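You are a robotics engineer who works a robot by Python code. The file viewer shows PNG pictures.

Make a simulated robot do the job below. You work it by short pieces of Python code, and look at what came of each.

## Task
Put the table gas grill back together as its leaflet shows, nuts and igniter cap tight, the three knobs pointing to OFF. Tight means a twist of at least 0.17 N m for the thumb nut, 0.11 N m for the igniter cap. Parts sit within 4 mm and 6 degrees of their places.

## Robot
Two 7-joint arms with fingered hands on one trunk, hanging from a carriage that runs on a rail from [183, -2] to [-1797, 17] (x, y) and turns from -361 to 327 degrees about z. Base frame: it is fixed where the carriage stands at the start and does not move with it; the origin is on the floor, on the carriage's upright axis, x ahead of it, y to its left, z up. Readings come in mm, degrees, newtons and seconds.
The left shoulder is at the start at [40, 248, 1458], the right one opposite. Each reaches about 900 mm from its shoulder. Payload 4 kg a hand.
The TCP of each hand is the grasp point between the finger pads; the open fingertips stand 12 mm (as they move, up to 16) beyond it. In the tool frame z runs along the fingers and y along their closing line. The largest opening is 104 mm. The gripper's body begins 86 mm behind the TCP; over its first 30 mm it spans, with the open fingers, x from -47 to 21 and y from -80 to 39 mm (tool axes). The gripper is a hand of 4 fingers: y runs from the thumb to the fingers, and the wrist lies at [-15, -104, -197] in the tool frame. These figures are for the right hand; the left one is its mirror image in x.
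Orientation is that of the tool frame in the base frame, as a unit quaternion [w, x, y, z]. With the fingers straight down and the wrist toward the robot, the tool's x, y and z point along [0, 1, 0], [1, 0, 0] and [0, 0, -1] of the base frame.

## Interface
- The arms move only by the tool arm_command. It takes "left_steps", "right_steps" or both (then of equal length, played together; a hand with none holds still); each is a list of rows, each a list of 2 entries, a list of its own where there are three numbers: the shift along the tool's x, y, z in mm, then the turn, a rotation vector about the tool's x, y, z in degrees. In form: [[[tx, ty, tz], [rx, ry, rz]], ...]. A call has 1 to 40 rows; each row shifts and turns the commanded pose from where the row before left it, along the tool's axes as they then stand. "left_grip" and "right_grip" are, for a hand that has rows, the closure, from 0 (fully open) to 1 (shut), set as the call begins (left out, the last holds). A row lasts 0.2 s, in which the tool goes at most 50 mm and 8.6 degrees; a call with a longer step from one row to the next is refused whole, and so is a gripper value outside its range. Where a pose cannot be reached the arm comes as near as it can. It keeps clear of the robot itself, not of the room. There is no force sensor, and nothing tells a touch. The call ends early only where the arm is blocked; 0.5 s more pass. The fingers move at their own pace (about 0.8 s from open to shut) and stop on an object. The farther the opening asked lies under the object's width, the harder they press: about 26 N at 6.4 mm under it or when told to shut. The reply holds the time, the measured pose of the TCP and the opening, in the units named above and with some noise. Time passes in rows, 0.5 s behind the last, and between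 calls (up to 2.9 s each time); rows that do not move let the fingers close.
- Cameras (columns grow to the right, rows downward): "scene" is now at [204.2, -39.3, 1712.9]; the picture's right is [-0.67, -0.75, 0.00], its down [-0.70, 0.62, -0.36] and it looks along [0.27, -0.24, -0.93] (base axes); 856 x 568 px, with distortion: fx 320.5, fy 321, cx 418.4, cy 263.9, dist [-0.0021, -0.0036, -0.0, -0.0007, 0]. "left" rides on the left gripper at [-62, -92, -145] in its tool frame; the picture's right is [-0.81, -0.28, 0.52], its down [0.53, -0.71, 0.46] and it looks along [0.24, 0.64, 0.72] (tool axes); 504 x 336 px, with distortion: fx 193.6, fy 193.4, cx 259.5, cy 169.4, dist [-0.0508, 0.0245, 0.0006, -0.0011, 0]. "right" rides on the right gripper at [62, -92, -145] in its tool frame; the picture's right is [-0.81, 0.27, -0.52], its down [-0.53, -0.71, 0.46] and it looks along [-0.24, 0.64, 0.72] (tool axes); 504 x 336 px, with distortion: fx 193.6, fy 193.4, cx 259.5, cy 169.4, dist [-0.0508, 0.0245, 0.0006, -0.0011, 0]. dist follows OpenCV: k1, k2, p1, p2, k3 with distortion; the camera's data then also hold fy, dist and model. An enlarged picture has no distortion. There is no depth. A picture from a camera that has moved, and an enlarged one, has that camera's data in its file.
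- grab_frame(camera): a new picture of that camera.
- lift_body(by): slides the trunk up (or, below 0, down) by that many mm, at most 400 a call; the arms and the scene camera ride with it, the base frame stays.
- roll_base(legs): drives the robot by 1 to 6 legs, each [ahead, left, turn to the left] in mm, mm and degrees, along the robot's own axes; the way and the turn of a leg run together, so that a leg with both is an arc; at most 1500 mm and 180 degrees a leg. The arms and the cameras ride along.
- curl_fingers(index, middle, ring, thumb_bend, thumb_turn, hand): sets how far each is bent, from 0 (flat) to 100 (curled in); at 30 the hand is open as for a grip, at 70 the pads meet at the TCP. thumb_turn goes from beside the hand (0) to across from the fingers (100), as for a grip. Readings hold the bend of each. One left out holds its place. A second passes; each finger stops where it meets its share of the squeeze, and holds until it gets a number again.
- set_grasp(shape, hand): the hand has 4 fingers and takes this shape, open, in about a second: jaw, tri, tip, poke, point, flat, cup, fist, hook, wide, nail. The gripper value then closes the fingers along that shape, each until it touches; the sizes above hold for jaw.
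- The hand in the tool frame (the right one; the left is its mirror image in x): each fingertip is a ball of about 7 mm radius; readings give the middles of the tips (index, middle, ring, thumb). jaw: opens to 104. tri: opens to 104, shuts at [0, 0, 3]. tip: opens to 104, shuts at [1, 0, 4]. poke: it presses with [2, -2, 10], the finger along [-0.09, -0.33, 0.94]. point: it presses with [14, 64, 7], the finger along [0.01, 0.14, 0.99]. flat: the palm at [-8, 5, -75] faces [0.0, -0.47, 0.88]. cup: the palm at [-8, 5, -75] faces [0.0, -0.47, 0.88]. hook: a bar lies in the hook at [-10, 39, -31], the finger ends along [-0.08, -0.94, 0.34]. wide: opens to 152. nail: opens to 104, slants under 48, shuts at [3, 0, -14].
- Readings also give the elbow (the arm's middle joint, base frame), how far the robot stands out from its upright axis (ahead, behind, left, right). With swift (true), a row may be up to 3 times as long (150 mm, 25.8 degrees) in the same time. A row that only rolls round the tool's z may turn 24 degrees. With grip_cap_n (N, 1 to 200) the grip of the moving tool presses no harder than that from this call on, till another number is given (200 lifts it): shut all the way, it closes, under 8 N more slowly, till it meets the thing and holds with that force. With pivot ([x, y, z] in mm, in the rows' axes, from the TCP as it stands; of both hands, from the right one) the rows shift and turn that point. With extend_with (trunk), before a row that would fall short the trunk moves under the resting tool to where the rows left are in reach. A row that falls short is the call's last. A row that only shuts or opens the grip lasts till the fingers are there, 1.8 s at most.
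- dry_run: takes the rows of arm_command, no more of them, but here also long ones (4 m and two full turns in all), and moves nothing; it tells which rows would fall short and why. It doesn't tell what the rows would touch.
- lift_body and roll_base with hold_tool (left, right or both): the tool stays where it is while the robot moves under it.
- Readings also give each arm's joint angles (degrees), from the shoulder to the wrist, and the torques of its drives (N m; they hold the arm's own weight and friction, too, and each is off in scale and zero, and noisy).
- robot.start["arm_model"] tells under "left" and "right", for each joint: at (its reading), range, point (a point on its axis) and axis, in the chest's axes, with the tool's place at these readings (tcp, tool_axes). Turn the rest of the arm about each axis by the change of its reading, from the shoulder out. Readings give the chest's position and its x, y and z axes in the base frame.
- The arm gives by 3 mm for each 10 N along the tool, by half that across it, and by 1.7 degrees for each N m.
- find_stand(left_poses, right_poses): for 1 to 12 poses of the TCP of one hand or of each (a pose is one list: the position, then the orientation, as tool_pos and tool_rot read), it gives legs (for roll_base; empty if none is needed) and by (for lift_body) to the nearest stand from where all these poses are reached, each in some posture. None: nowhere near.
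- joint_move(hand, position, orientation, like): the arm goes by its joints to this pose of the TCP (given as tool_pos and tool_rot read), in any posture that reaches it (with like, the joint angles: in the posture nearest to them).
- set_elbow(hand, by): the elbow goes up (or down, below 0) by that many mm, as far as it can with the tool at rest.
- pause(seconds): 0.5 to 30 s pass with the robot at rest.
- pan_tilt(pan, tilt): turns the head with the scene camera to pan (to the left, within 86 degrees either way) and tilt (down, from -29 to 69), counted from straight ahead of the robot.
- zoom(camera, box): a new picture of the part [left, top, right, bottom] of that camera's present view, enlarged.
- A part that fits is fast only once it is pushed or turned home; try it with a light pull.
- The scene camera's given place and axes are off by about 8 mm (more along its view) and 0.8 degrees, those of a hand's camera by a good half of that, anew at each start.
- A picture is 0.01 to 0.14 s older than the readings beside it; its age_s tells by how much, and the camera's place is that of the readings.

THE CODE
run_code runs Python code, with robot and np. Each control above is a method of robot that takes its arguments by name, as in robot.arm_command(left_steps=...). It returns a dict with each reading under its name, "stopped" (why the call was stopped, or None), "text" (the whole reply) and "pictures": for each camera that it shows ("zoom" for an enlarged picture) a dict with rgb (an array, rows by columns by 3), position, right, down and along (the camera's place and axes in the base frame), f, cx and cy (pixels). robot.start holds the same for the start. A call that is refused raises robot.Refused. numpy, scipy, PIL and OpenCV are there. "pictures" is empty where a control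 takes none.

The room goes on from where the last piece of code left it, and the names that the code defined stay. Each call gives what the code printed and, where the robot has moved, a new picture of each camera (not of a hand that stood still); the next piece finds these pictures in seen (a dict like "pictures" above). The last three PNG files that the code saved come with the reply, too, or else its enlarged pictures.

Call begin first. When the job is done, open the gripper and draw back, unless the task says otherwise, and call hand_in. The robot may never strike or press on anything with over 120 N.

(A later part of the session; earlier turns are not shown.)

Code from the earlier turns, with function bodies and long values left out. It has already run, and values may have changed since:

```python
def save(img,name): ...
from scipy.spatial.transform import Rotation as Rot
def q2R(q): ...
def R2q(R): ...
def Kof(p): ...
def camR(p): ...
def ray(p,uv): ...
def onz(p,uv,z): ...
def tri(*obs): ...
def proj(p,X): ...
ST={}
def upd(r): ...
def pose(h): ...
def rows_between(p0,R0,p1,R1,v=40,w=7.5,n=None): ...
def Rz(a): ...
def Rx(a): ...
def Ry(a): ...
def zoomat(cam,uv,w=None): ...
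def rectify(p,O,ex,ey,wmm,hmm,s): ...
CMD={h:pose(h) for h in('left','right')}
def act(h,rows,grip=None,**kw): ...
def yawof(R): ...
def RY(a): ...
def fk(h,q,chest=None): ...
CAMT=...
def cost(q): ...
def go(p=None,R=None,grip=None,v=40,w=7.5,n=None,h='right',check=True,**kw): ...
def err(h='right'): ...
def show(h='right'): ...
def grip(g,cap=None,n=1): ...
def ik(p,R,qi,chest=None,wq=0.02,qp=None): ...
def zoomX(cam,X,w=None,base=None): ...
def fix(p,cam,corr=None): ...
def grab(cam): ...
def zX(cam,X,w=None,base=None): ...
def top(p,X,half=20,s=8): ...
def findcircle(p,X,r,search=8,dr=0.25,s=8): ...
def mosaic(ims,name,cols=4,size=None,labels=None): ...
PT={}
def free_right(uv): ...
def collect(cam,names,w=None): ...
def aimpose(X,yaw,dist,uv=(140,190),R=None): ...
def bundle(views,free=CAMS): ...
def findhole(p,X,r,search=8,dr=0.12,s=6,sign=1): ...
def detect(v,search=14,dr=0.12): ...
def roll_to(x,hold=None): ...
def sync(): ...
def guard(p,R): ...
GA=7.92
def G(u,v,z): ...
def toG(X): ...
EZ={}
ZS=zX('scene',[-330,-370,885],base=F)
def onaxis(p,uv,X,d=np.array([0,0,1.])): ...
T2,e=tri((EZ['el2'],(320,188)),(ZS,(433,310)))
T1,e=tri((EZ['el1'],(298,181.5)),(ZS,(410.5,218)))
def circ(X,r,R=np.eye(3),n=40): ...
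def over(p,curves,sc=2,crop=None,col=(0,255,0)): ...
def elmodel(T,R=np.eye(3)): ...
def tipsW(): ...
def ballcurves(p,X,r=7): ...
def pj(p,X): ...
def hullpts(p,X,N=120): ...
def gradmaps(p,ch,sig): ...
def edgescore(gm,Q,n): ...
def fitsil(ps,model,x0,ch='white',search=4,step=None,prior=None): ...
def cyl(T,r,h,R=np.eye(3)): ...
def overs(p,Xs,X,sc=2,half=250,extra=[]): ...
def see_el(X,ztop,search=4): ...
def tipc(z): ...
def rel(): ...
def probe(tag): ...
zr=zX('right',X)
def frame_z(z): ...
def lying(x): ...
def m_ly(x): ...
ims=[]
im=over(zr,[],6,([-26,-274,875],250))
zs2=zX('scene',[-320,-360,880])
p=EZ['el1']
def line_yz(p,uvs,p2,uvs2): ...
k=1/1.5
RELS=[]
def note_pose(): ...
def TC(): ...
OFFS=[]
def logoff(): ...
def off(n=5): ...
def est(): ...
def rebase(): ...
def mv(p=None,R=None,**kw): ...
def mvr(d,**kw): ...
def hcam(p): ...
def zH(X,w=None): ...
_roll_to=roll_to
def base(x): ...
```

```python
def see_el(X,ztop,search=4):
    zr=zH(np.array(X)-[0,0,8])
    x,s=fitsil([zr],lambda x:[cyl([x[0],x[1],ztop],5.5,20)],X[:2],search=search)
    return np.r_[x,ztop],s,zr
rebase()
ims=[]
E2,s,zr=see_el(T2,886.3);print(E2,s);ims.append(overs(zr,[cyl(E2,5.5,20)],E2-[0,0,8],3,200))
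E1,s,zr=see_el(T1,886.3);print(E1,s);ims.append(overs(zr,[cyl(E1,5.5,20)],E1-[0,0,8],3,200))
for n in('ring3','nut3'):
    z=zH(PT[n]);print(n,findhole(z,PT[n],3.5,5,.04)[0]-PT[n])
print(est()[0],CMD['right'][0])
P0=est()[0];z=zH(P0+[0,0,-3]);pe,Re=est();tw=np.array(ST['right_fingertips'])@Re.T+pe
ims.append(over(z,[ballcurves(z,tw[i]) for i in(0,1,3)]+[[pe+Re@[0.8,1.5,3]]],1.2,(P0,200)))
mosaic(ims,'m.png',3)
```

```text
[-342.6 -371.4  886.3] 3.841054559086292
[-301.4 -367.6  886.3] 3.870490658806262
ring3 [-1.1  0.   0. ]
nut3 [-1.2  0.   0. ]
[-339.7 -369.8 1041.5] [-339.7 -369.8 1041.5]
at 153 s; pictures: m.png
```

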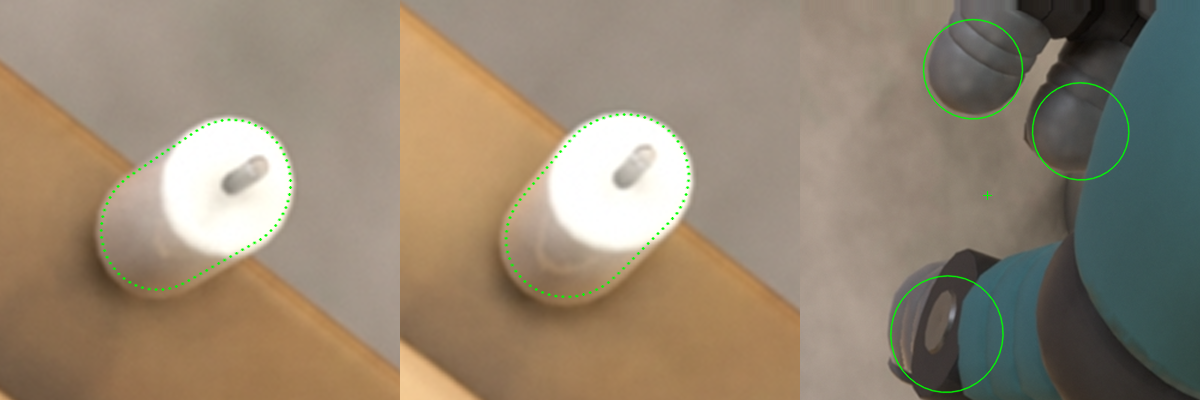

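```python
PCT=np.array([0.2,1.5,3.0])
def pick_el(E,yaw,depth=5,hs=(28,0)):
    R=RY(yaw);ims=[];zt=E[2]
    for h in hs:
        e,w=off()
        mv(E+[0,0,-depth+h]-R@PCT-e,R,v=35 if h else 14)
        En,s,zr=see_el(E,zt,3);pe,Re=est()
        ims.append(overs(zr,[cyl(En,5.5,20)],En-[0,0,8],1.3,200))
        rl=Re.T@(En-pe)-PCT;print(h,En,'score %.1f'%s,'off pinch',rl,'tool',ST['right_tool_pos'])
        if s<2 or np.linalg.norm(En-E)>4:
            mosaic(ims,'m.png',3);raise RuntimeError('electrode not where expected')
        E=En
    if np.linalg.norm(rl[:2])>0.9: mvr(Re@[rl[0],rl[1],0])
    grip(1.0,cap=8,n=2);print('closed',ST['right_opening'],ST['right_fingertips'])
    z=zH(E-[0,0,8]);ims.append(overs(z,[cyl(E,5.5,20)],E-[0,0,8],1.3,200))
    mosaic(ims,'m.png',3);return E
mv(E2+[0,0,140]-RY(-80)@PCT,RY(-80))
E2=pick_el(E2,-80)
```

```text
28 [-341.1 -372.4  886.3] score 2.3 off pinch [ 1.8  1.5 23. ] tool [-345.6, -369.4, 912.2]
0 [-342.  -370.5  886.3] score 2.3 off pinch [-0.8 -2.4 -4.7] tool [-340.9, -373.0, 886.6]
closed 3.1 [[9.4, 8.6, 3.9], [-9.0, 7.7, 4.0], [-24.8, -7.1, -61.9], [-0.2, -9.3, 2.4]]
at 158 s; pictures: scene, right, m.png
```

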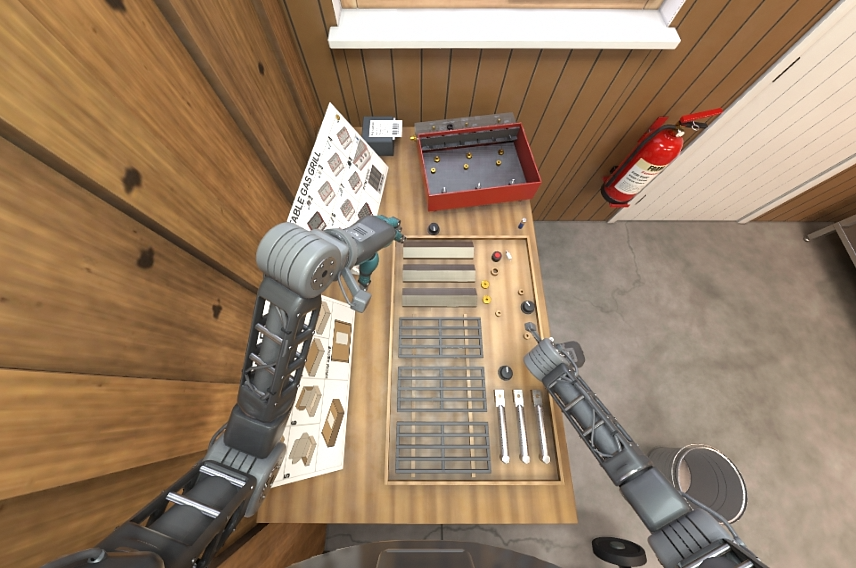

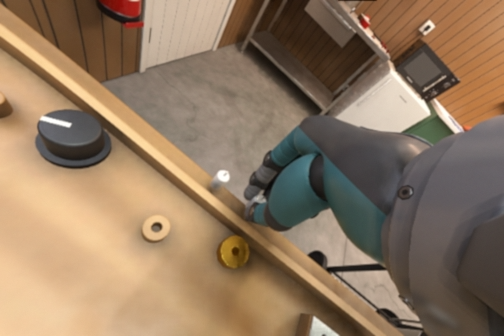

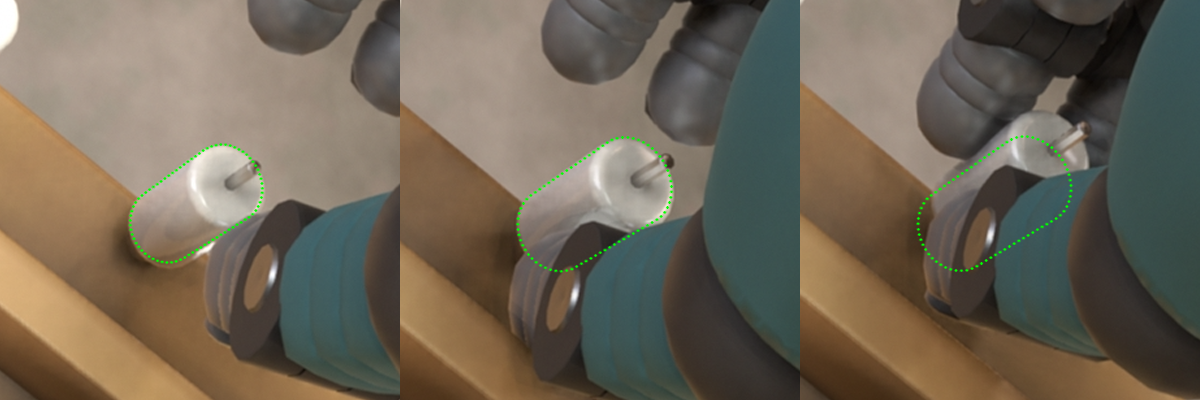

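```python
mvr([0,0,16],v=8);mvr([0,0,34],v=17)
z0=zH(est()[0]-[0,0,10])
mv([-330,-270,980],RY(-60),v=25)
mv([-250,-200,1060],RY(0),v=30)
print(ST['right_opening'],ST['right_fingertips'])
P0=est()[0]-[0,0,10]
zr=zH(P0);zs=zX('scene',P0);zl=zX('left',P0)
mosaic([over(zr,[],2,(P0,250)),over(zs,[],4,(P0,250)),over(zl,[],3,(P0,250))],'m.png',3)
```

```text
4.8 [[9.4, 8.6, 3.9], [-9.4, 8.2, 3.6], [-26.3, -3.6, -66.1], [0.3, -10.0, 2.5]]
at 164 s; pictures: scene, right, m.png
```

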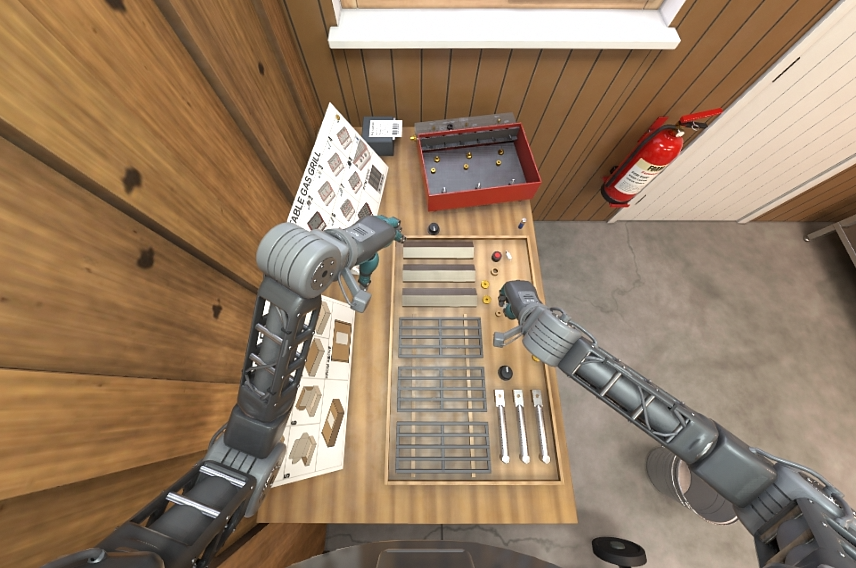

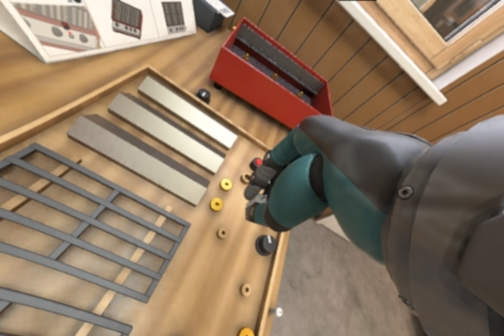

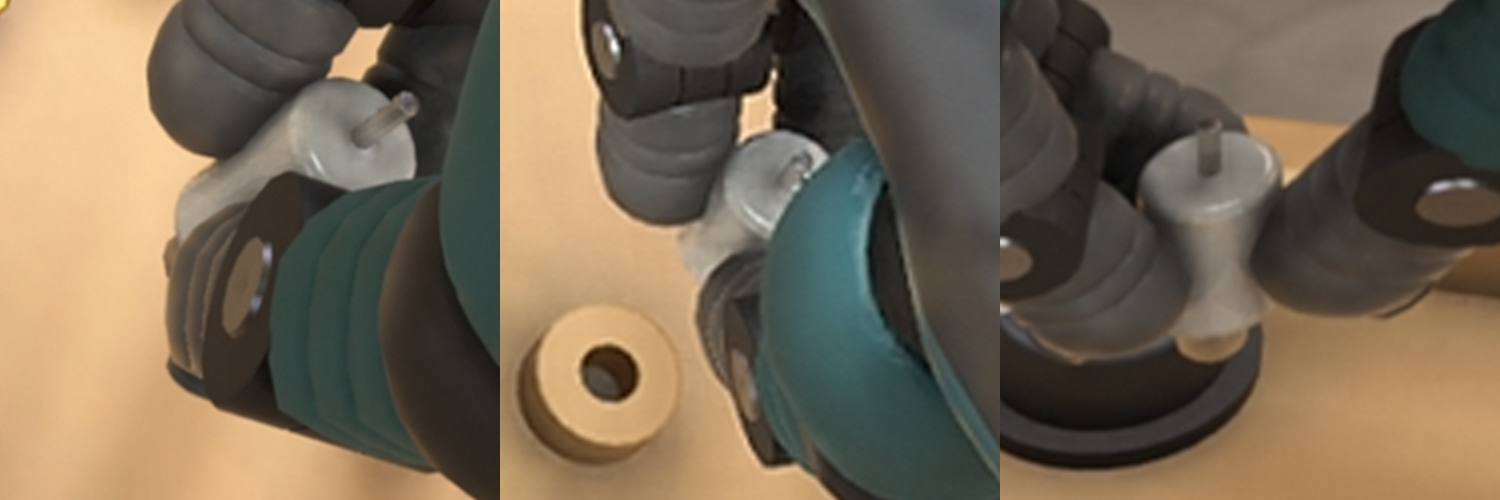

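```python
def unc(p,X,sc,half,q):
    c=np.round(proj(p,X)*sc);return (np.array(q,float)-half+c+.5)/sc-.5
def intool(X):
    pe,Re=est();return Re.T@(np.array(X)-pe)
a=lambda q:(zr,unc(zr,P0,2,250,q));b=lambda q:(zs,unc(zs,P0,4,250,q));c=lambda q:(zl,unc(zl,P0,3,250,q))
for nm,o in(('base',(a((365,138)),b((290,178)),c((209,172)))),('tip',(a((408,99)),b((307,157)),c((210,122))))):
    X,e=tri(*o);print(nm,intool(X),e,'r+l',intool(tri(o[0],o[2])[0]),'r+s',intool(tri(o[0],o[1])[0]),'s+l',intool(tri(o[1],o[2])[0]))
    if nm=='base':Tb=X
for x_ in (0,):
    o,v=ray(*c((213,333)));pe,Re=est();ot=Re.T@(o-pe);vt=Re.T@v;print('peg centre if x=0',ot-vt*ot[0]/vt[0])
    o,v=ray(*c((209,172)));ot=Re.T@(o-pe);vt=Re.T@v;print('top if x=0',ot-vt*ot[0]/vt[0])
    o,v=ray(*a((365,138)));ot=Re.T@(o-pe);vt=Re.T@v;print('top if x=0 (hand cam)',ot-vt*ot[0]/vt[0])
    o,v=ray(*a((408,99)));ot=Re.T@(o-pe);vt=Re.T@v;print('tip if x=0 (hand cam)',ot-vt*ot[0]/vt[0])
tw=np.array(ST['right_fingertips'])@Re.T+pe
mosaic([over(p,[ballcurves(p,tw[i]) for i in(0,1,3)]+[circ(Tb,5.5),circ(Tb-[0,0,20],5.5),ballcurves(p,Tb-[0,0,26],2.8)],s_,(P0,250)) for p,s_ in((zr,2),(zs,4),(zl,3))],'m.png',3)
```

```text
base [-0.3  4.6 -3.5] [1.4 0.9 1.4] r+l [ 0.4  4.7 -4. ] r+s [ 0.7  2.9 -8.2] s+l [-2.1  5.1  0.8]
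tip [  0.2   4.7 -11.3] [1.1 1.  1.1] r+l [  1.1   4.7 -12.1] r+s [  0.9   3.4 -14.9] s+l [-1.8  5.2 -7.3]
peg centre if x=0 [ 0.   2.6 24.6]
top if x=0 [ 0.   4.4 -1.8]
top if x=0 (hand cam) [-0.   4.8 -5.7]
tip if x=0 (hand cam) [  0.    6.  -11.4]
at 164 s; pictures: m.png
```

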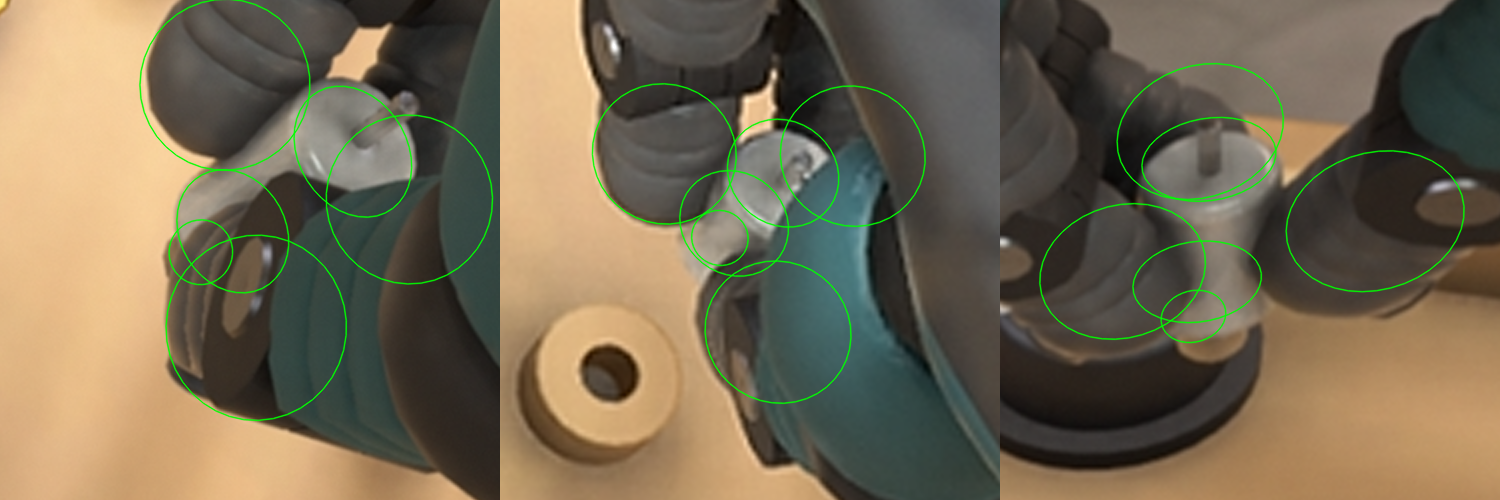

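```python
def held(top,low):
    """tool-frame axis of a held part -> rotation that stands it upright"""
    d=np.array(low,float)-top;d/=np.linalg.norm(d);a=np.cross(d,[0,0,1.]);s=np.linalg.norm(a)
    return d,Rot.from_rotvec(a/max(s,1e-9)*np.arcsin(s)).as_matrix()
HT=np.array([0.4,4.7,-4.2]);hd,Rc=held(HT,[0.4,2.7,22]);HP=HT+28.5*hd
R=RY(GA)@Rc;print(R@hd*100,HP)
mv([-220,-200,1060],R)
base(-185)
S_=PT['s2'].copy()
mv(S_+[0,0,110]-R@HP,R);mv(S_+[0,0,60]-R@HP,R,v=25);mv(S_+[0,0,30]-R@HP,R,v=15);show();print(off())
def look_sock(S_,r=3.3,cams=('right','scene','left')):
    ims=[];out={}
    for cam in cams:
        z=zH(S_) if cam=='right' else zX(cam,S_)
        P,r_,s,_=findhole(z,S_,r,4,.04);out[cam]=P;print(cam,'hole',P-S_,'score %.1f'%s)
        pe,Re=est();tip=pe+Re@HP
        ims.append(over(z,[circ(P,r),[tip],ballcurves(z,tip-2.75*Re@hd,2.75),circ(pe+Re@HT,5.5)],{'right':1.5,'scene':3,'left':3}[cam],((tip+S_)/2,250)))
    mosaic(ims,'m.png',3);return out
o=look_sock(S_)
```

```text
[   0.   -0. -100.] [ 0.4  2.5 24.2]
base [-180.8    1.7 1560.6] hd -0.66 [526.0, 94.0, 337.0, 558.0]
t 171.0 pos [ 285.4 -160.4  959.4] yaw 7.8 err [-1.   0.6  0.4] [0.12, -0.09, -0.13] open 5.2 q [8.5, 32.3, -49.8, 90.5, -5.5, -41.8, 53.9] elb [-81.9, -402.4, 1279.0]
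(array([-0.2, -0. ,  0. ]), array([ 0., -0., -0.]))
right hole [ 2.4 -0.1  0. ] score 4.0
scene hole [0.  0.3 0. ] score 3.8
left hole [0.  2.2 0. ] score 3.4
at 171 s; pictures: scene, right, left, m.png
```

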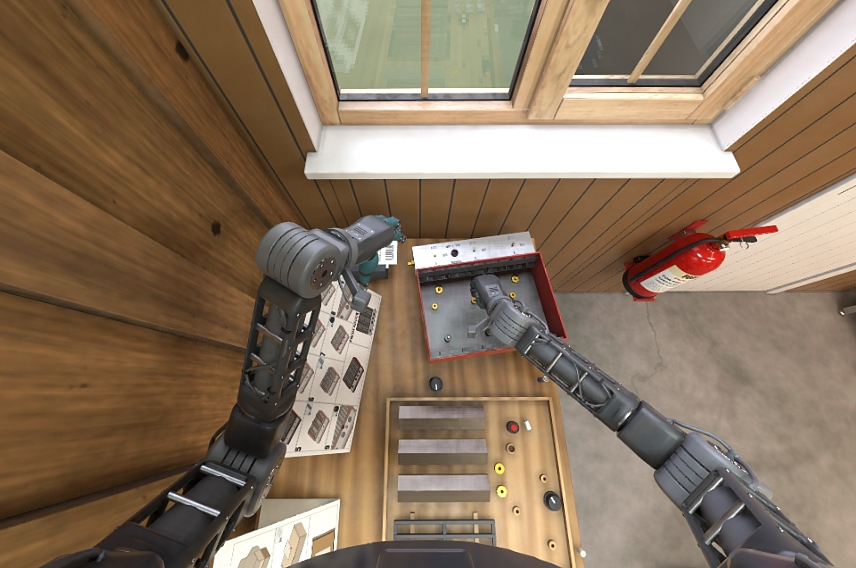

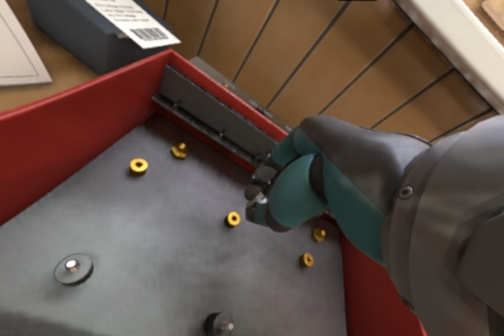

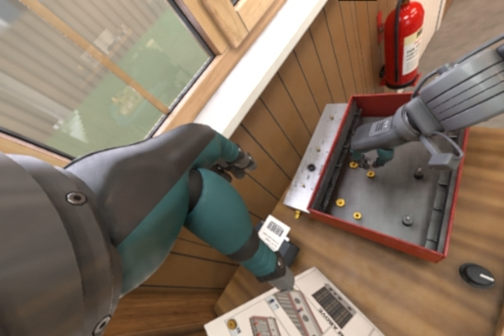

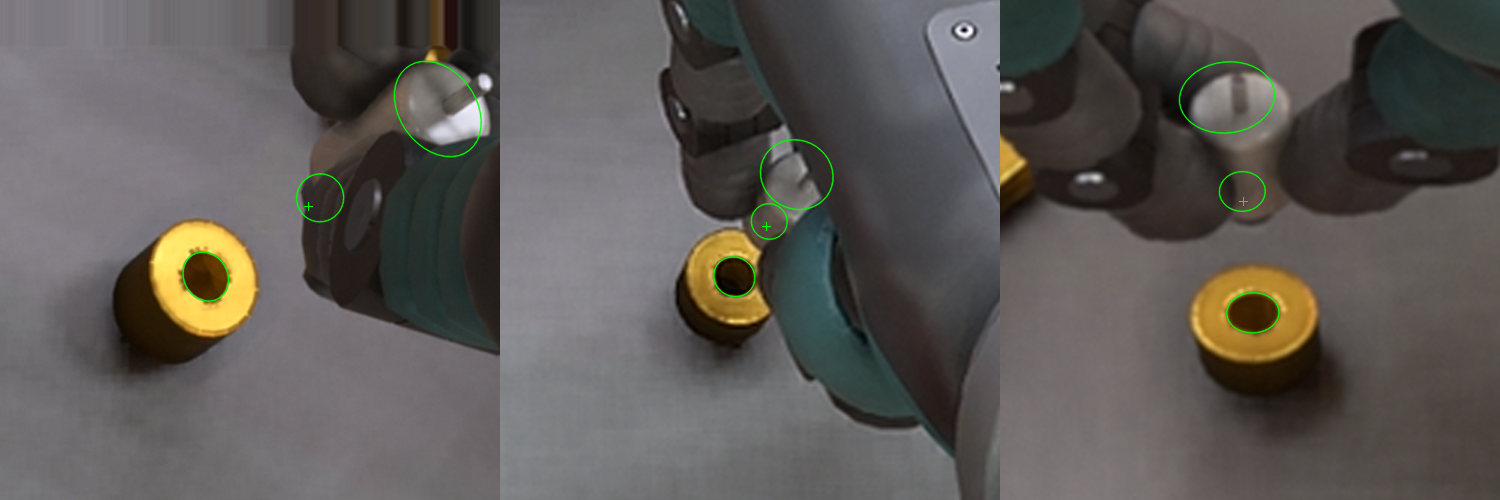

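```python
mvr([2.1,0,-26],v=10)
def views(X,scs=(1.5,4,4),half=250,curves=None,name='m.png'):
    ims=[];zs_=[]
    for cam,sc in zip(('right','scene','left'),scs):
        z=zH(X) if cam=='right' else zX(cam,X);zs_.append(z)
        ims.append(over(z,curves or [],sc,(X,half)))
    mosaic(ims,name,3);return zs_
zz=views(S_+[0,0,8]);show()
```

```text
t 171.9 pos [ 286.9 -161.3  933.6] yaw 7.9 err [-1.6 -0.3  0.6] [0.07, 0.09, 0.05] open 5.2 q [8.6, 29.7, -49.7, 84.6, -7.6, -37.9, 54.5] elb [-81.3, -390.1, 1272.9]
at 172 s; pictures: scene, right, m.png
```

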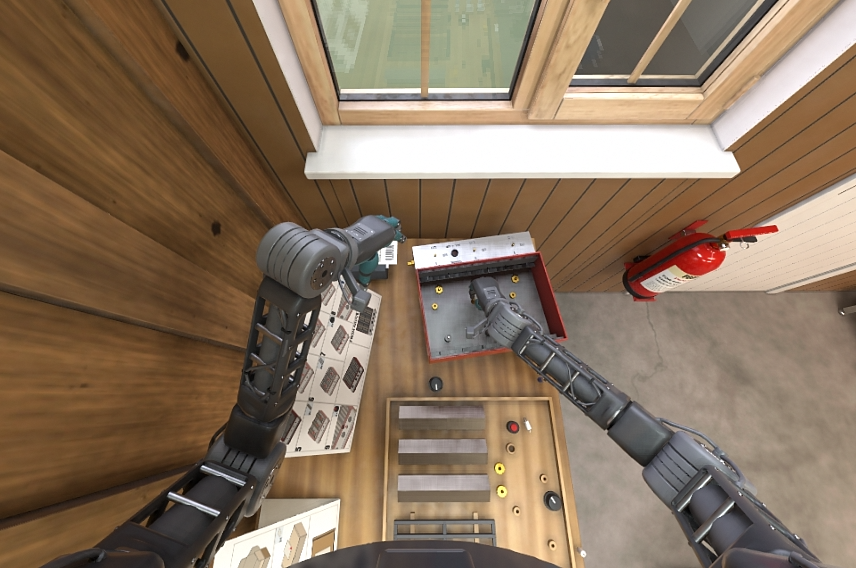

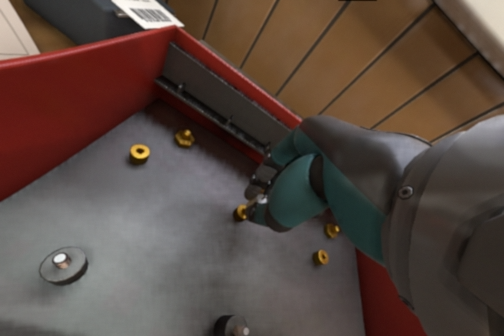

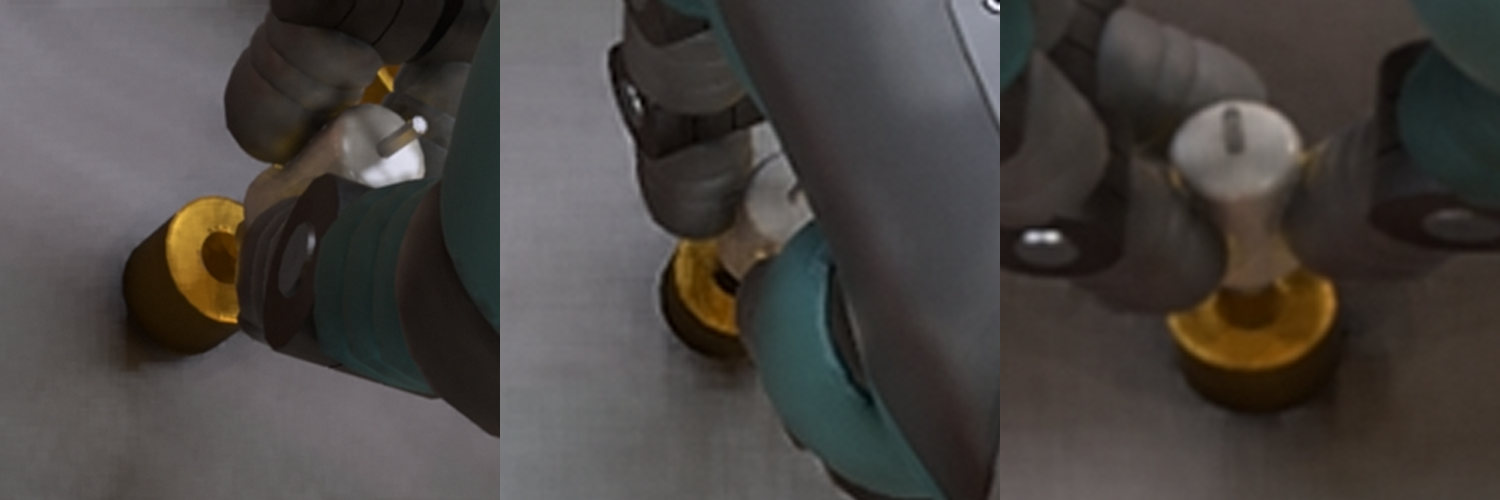

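```python
ims=[]
def snap(X,scs=(1.2,3,3),half=170,cams=('right','scene','left')):
    out=[]
    for cam,sc in zip(cams,scs):
        z=zH(X) if cam=='right' else zX(cam,X);out.append(over(z,[],sc,(X,half)))
    return out
for d in(-7,-4,-3):
    mvr([0,0,d],v=2.5);print(ST['right_tool_pos'],OFFS[-1][0],ST['right_opening'],ST['right_joint torques'])
    ims+=snap(S_+[0,0,8])
mosaic(ims,'m.png',3)
```

```text
[288.0, -161.3, 925.5] [-0.7  0.1 -0.1] 5.2 [8.48, 1.99, 4.56, 6.49, -0.57, 0.52, 0.13]
[286.7, -160.9, 923.8] [-2.4 -0.4  1.3] 5.1 [7.54, 2.55, 4.26, 6.11, -0.44, 0.41, 0.12]
[287.6, -160.5, 919.5] [-0.9  0.3  0.4] 4.5 [8.14, 3.29, 4.04, 5.53, -0.36, 0.01, 0.06]
at 174 s; pictures: scene, right, m.png
```

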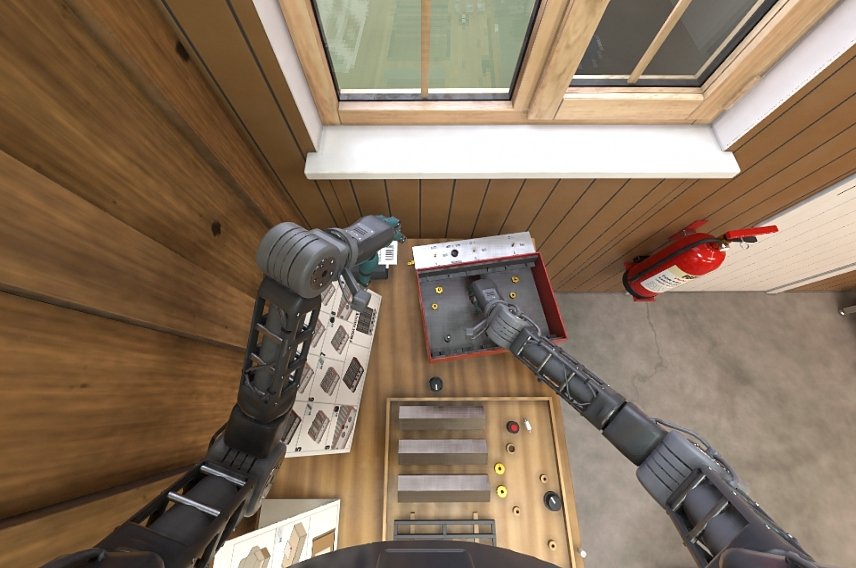

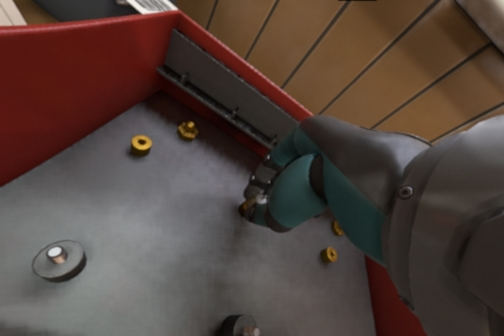

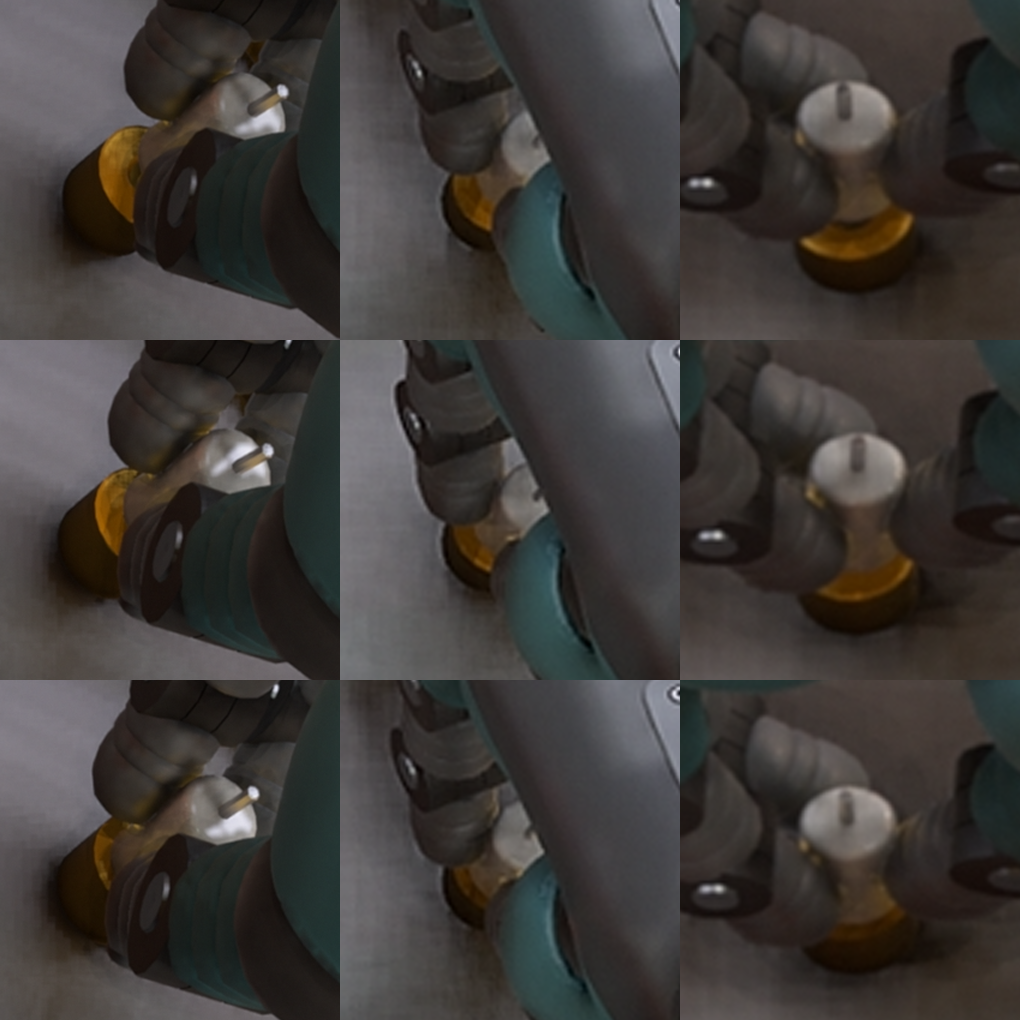

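```python
ims=[]
for d in(-1.5,-1.5):
    mvr([0,0,d],v=2.5);print(ST['right_tool_pos'],OFFS[-1][0],ST['right_opening'],ST['right_joint torques'],ST['right_fingertips'])
    ims+=snap(S_+[0,0,8])
grip(0.74,n=3);mvr([0,0,45],v=12)
def check_el(S_):
    ims=[];T=S_+[0,0,20]
    for cam in('right','scene','left'):
        z=zH(T-[0,0,10]) if cam=='right' else zX(cam,T-[0,0,10])
        ims.append(over(z,[circ(T,5.5),circ(S_,5.5),circ(S_,8)],{'right':1.5,'scene':4,'left':4}[cam],(T-[0,0,10],170)))
    return ims
ims+=check_el(S_)
mosaic(ims,'m.png',3)
```

```text
[287.7, -160.1, 919.1] [-0.7  0.7  1.5] 5.1 [6.76, 3.53, 3.9, 4.35, -0.36, -0.33, 0.02] [[9.0, 8.0, 3.7], [-9.2, 9.9, 4.5], [-26.3, -3.6, -66.1], [0.4, -9.0, 1.8]]
  ! tracking error [-0.6  0.6  4.3] at [ 288.5 -161.   916. ]
[287.1, -160.5, 920.0] [-0.6  0.6  4.3] 4.7 [6.45, 3.4, 3.32, 3.59, -0.33, -0.36, 0.12] [[9.0, 8.0, 3.7], [-9.2, 9.9, 4.5], [-26.3, -3.6, -66.1], [0.4, -9.0, 1.8]]
at 178 s; pictures: scene, right, m.png
```

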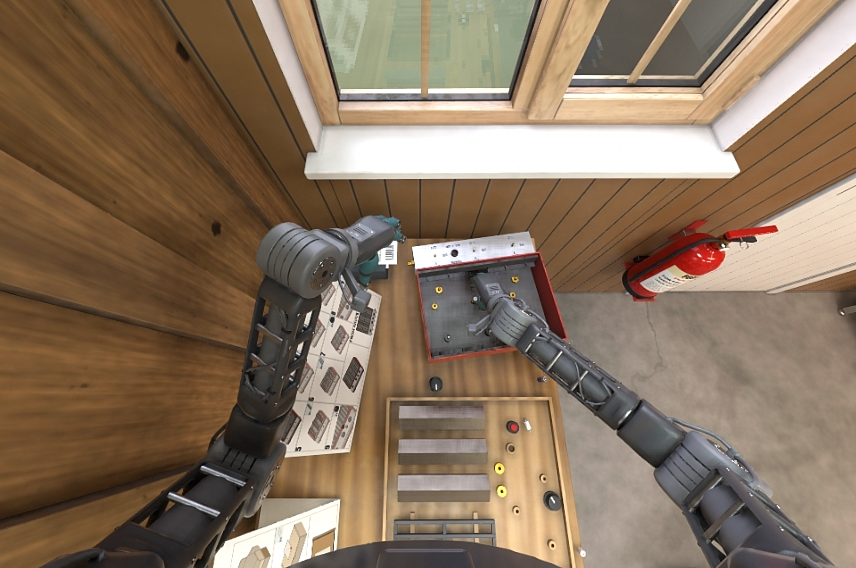

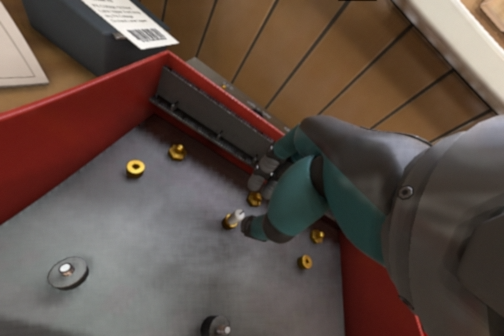

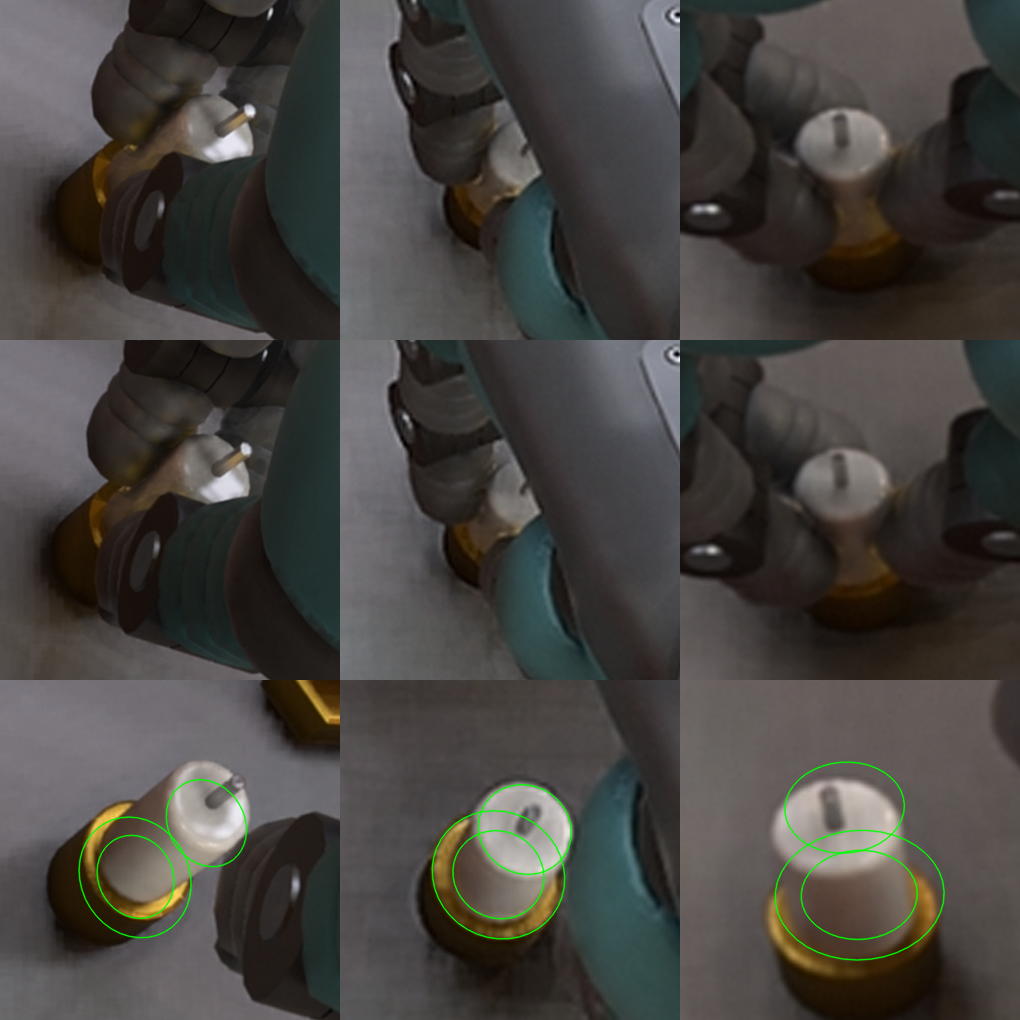

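```python
mv(CMD['right'][0]+[0,0,90],RY(0));mv([150,-300,1060],RY(-20));grip(0.78,cap=10,n=2)
base(-640)
PCT=np.array([0.2,2.8,3.0])
R=RY(-55)
for h,yw in((150,-40),(130,-50),(110,-55)): mv(E1+[0,0,h]-R@PCT,RY(yw))
En,s,zr=see_el(E1,886.3);print(En,s,off())
assert s>2.5 and np.linalg.norm(En-E1)<4
E1=pick_el(En,-55,hs=(50,24,0))
```

```text
base [-644.3    5.7 1560.5] hd -0.66 [526.0, 94.0, 338.0, 600.0]
[-300.5 -367.4  886.3] 3.639141700004899 (array([ 0.4, -0.1, -0.1]), array([ 0., -0., -0.]))
50 [-299.8 -368.   886.3] score 2.8 off pinch [ 0.5  0.8 44.8] tool [-301.1, -366.4, 932.6]
24 [-300.4 -367.7  886.3] score 2.3 off pinch [-0.3 -0.7 19.1] tool [-301.1, -366.7, 908.0]
  ! tracking error [ 5.5  0.8 10.8] at [-302.4 -365.2  884.5]
0 [-303.8 -362.4  886.3] score 2.1 off pinch [-0.7 -6.9 -2.9] tool [-297.3, -364.6, 895.4]
Traceback (most recent call last):
  File "code50", line 9, in <module>
    E1=pick_el(En,-55,hs=(50,24,0))
  File "code43", line 12, in pick_el
    mosaic(ims,'m.png',3);raise RuntimeError('electrode not where expected')
                          ^^^^^^^^^^^^^^^^^^^^^^^^^^^^^^^^^^^^^^^^^^^^^^^^^^
RuntimeError: electrode not where expected
at 190 s; pictures: scene, right, left, m.png
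```

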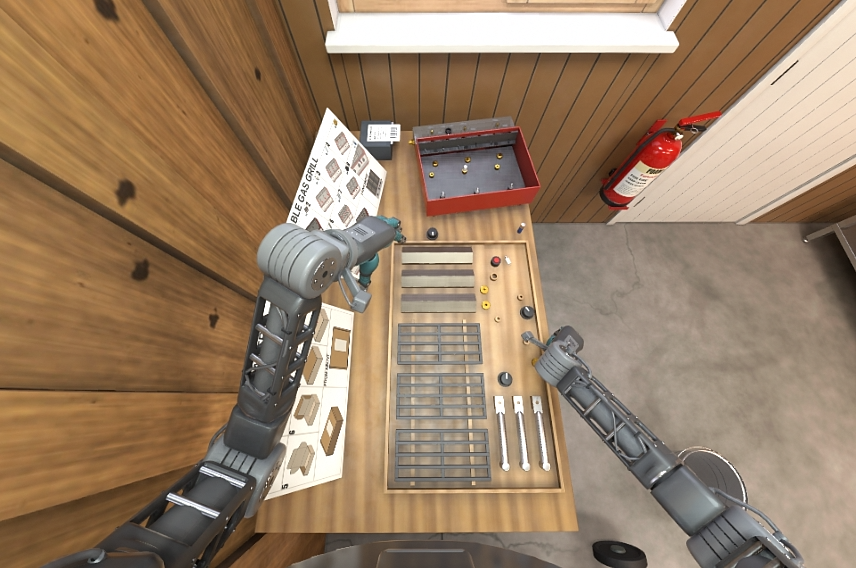

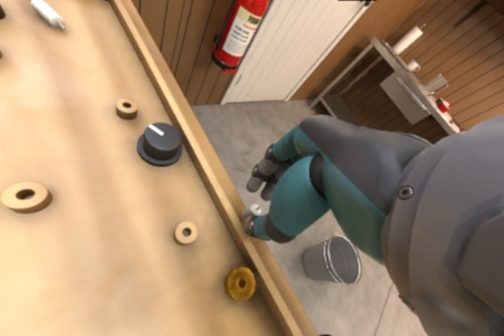

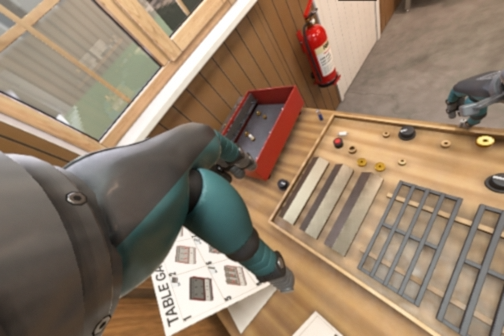

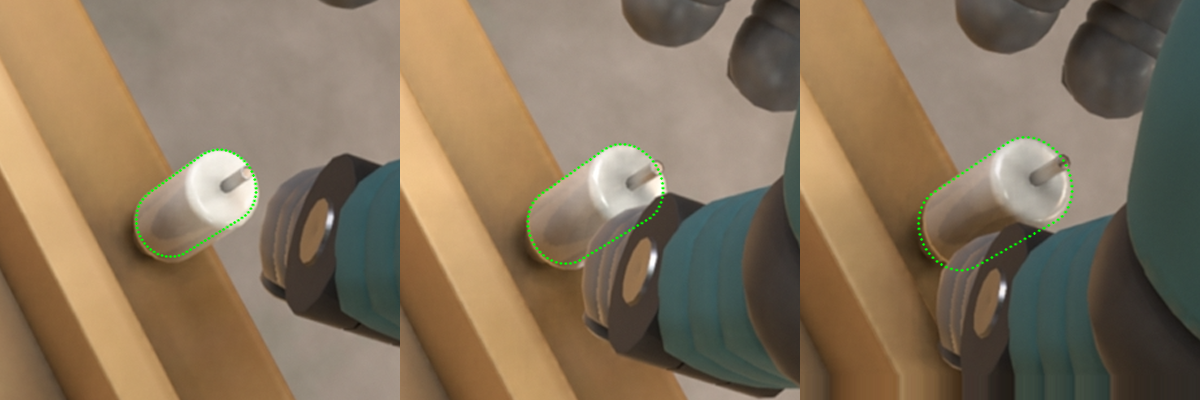

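```python
OFFS.pop()
for d in(8,8,20):
    go(CMD['right'][0]+[0,0,d],v=6);print(ST['right_tool_pos'],CMD['right'][0])
logoff()
En,s,zr=see_el(E1,886.3);print(En,s)
zw=zH([-300,-345,880],130)
ys={}
ims=[over(zw,[[[-350,y,z],[-250,y,z]] for y,z in((-343.5,877),(-335.4,877))],1.5),over(zw,[[[-350,y,z],[-250,y,z]] for y,z in((-346,885),(-338,885),(-376.7,857))],1.5)]
mosaic(ims,'m.png',2)
```

```text
[-301.7, -365.9, 895.1] [-302.4 -365.2  892.5]
[-301.9, -366.0, 902.2] [-302.4 -365.2  900.5]
[-302.3, -364.8, 922.5] [-302.4 -365.2  920.5]
[-299.5 -368.1  886.3] 2.732833870110068
at 193 s; pictures: scene, right, m.png
```

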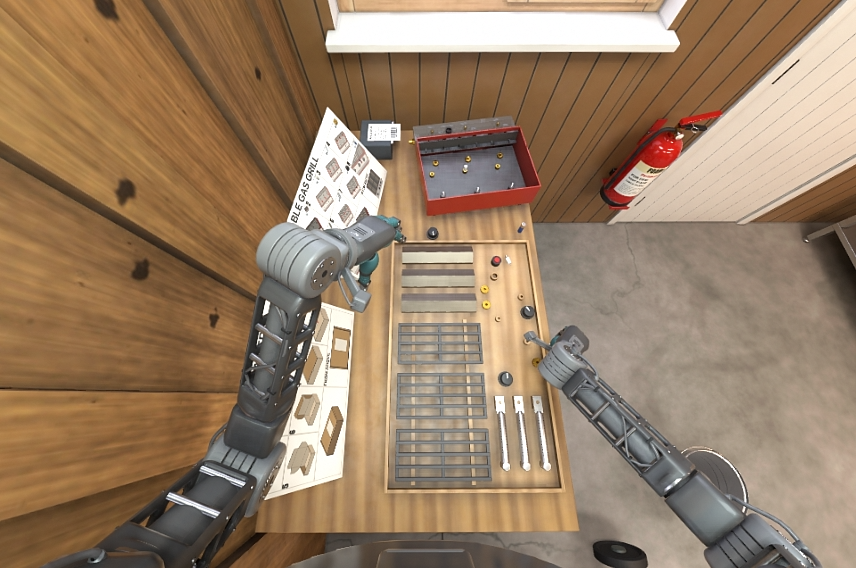

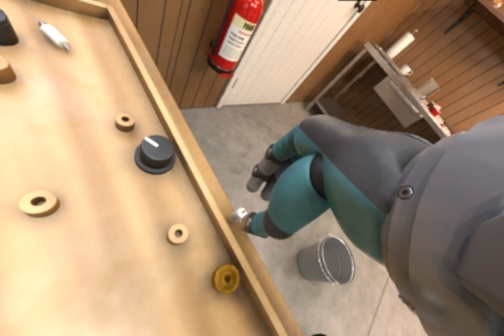

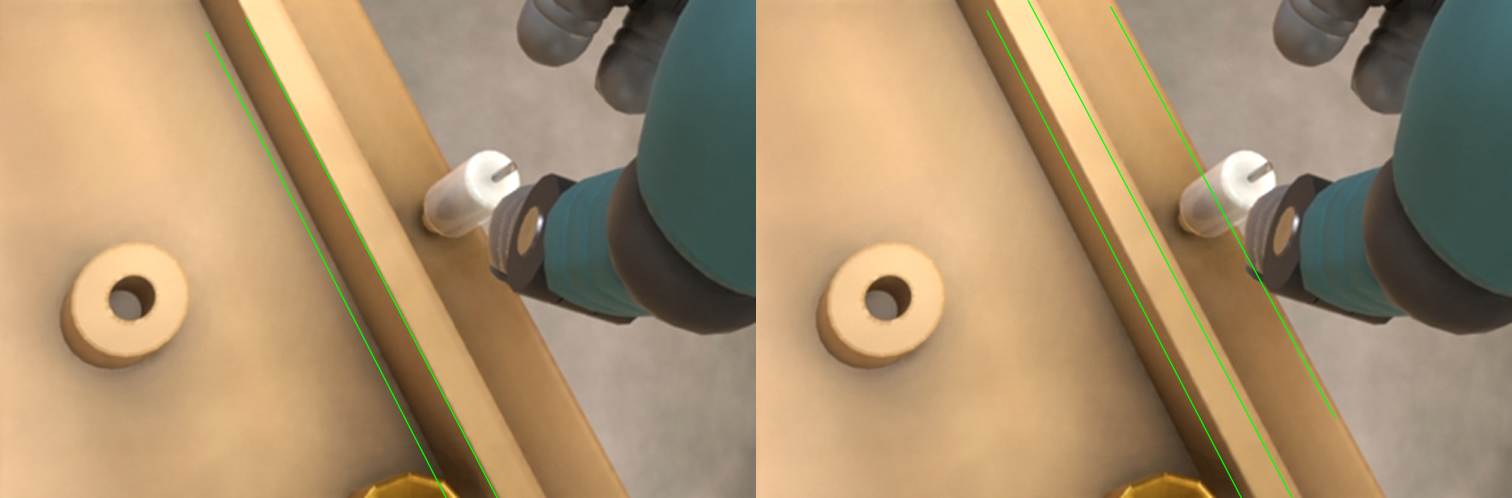

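```python
mvr([0,0,20],v=10)
R=RY(-18);mv(En+[0,0,55]-R@PCT,R,w=6)
En,s,zr=see_el(En,886.3);print(En,s,off())
assert s>2.2
def pick_el(E,yaw,depth=5,hs=(28,0)):
    R=RY(yaw);ims=[];zt=E[2]
    for h in hs:
        e,w=off()
        mv(E+[0,0,-depth+h]-R@PCT-e,R,v=20 if h>10 else 7)
        blocked=OFFS[-1][0][2]-e[2]>3
        En,s,zr=see_el(E,zt,3);pe,Re=est()
        ims.append(overs(zr,[cyl(En,5.5,20)],En-[0,0,8],1.3,200))
        rl=Re.T@(En-pe)-PCT;print(h,En,'score %.1f'%s,'off pinch',rl,'tool',ST['right_tool_pos'])
        if s<1.8 or np.linalg.norm(En-E)>4 or blocked:
            mosaic(ims,'m.png',3);raise RuntimeError('electrode not where expected, or blocked')
        E=(E+En)/2
    rl=Re.T@(E-pe)-PCT
    if np.linalg.norm(rl[:2])>0.9: mvr(Re@[rl[0],rl[1],0])
    grip(1.0,cap=8,n=2);print('closed',ST['right_opening'],ST['right_fingertips'])
    z=zH(E-[0,0,8]);ims.append(overs(z,[cyl(E,5.5,20)],E-[0,0,8],1.3,200))
    mosaic(ims,'m.png',4);return E
E1=pick_el(En,-18,depth=6,hs=(26,10,0))
```

```text
[-298.8 -367.5  886.3] 3.0949539111778184 (array([ 0.7, -0.2,  0.4]), array([-0., -0.,  0.]))
26 [-298.4 -367.3  886.3] score 2.8 off pinch [ 0.1  1.  20.2] tool [-302.8, -366.0, 909.8]
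10 [-298.5 -366.9  886.3] score 2.3 off pinch [ 0.1 -0.2  4.3] tool [-299.9, -365.6, 893.6]
0 [-297.3 -367.5  886.3] score 2.2 off pinch [ 0.2  1.1 -6.3] tool [-301.3, -366.5, 881.9]
closed 1.7 [[8.6, 7.8, 4.0], [-8.5, 8.1, 3.8], [-24.7, -6.7, -62.3], [0.0, -10.1, 3.2]]
at 200 s; pictures: scene, right, m.png
```

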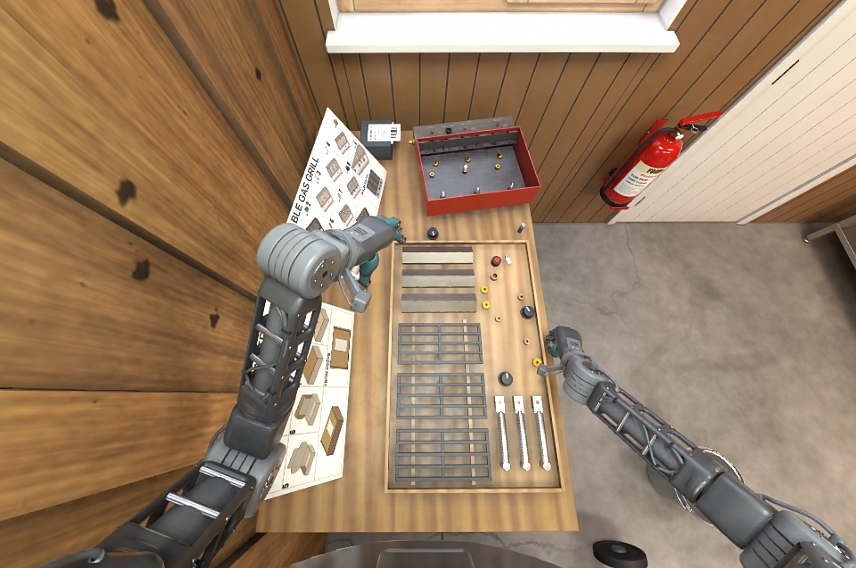

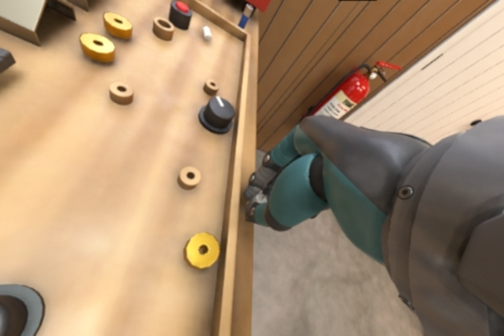

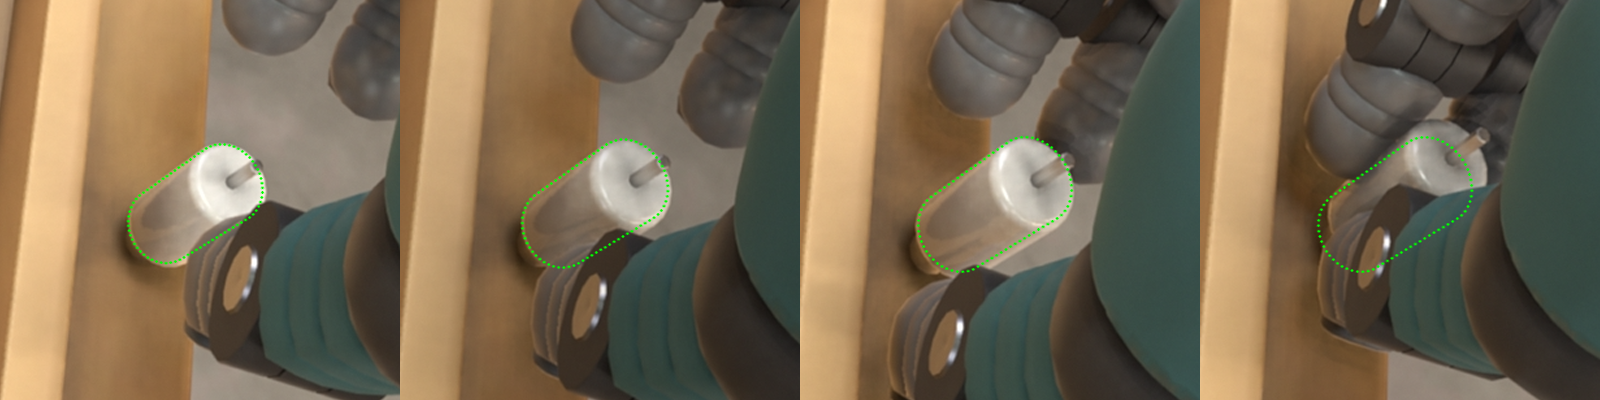

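```python
mvr([0,0,16],v=8);mvr([0,0,34],v=17)
mv([-290,-270,980],RY(-10),v=25)
mv([-235,-200,1060],RY(0),v=30)
print(ST['right_opening'],ST['right_fingertips'])
def inhand_views():
    global P0,zr,zs,zl
    P0=est()[0]-[0,0,10]
    zr=zH(P0);zs=zX('scene',P0);zl=zX('left',P0)
    mosaic([over(zr,[],2,(P0,250)),over(zs,[],4,(P0,250)),over(zl,[],3,(P0,250))],'m.png',3)
inhand_views()
```

```text
0.1 [[9.8, 6.5, 4.3], [-8.7, 7.8, 4.9], [-25.5, -4.3, -65.5], [0.5, -9.5, 2.7]]
at 204 s; pictures: scene, right, m.png
```

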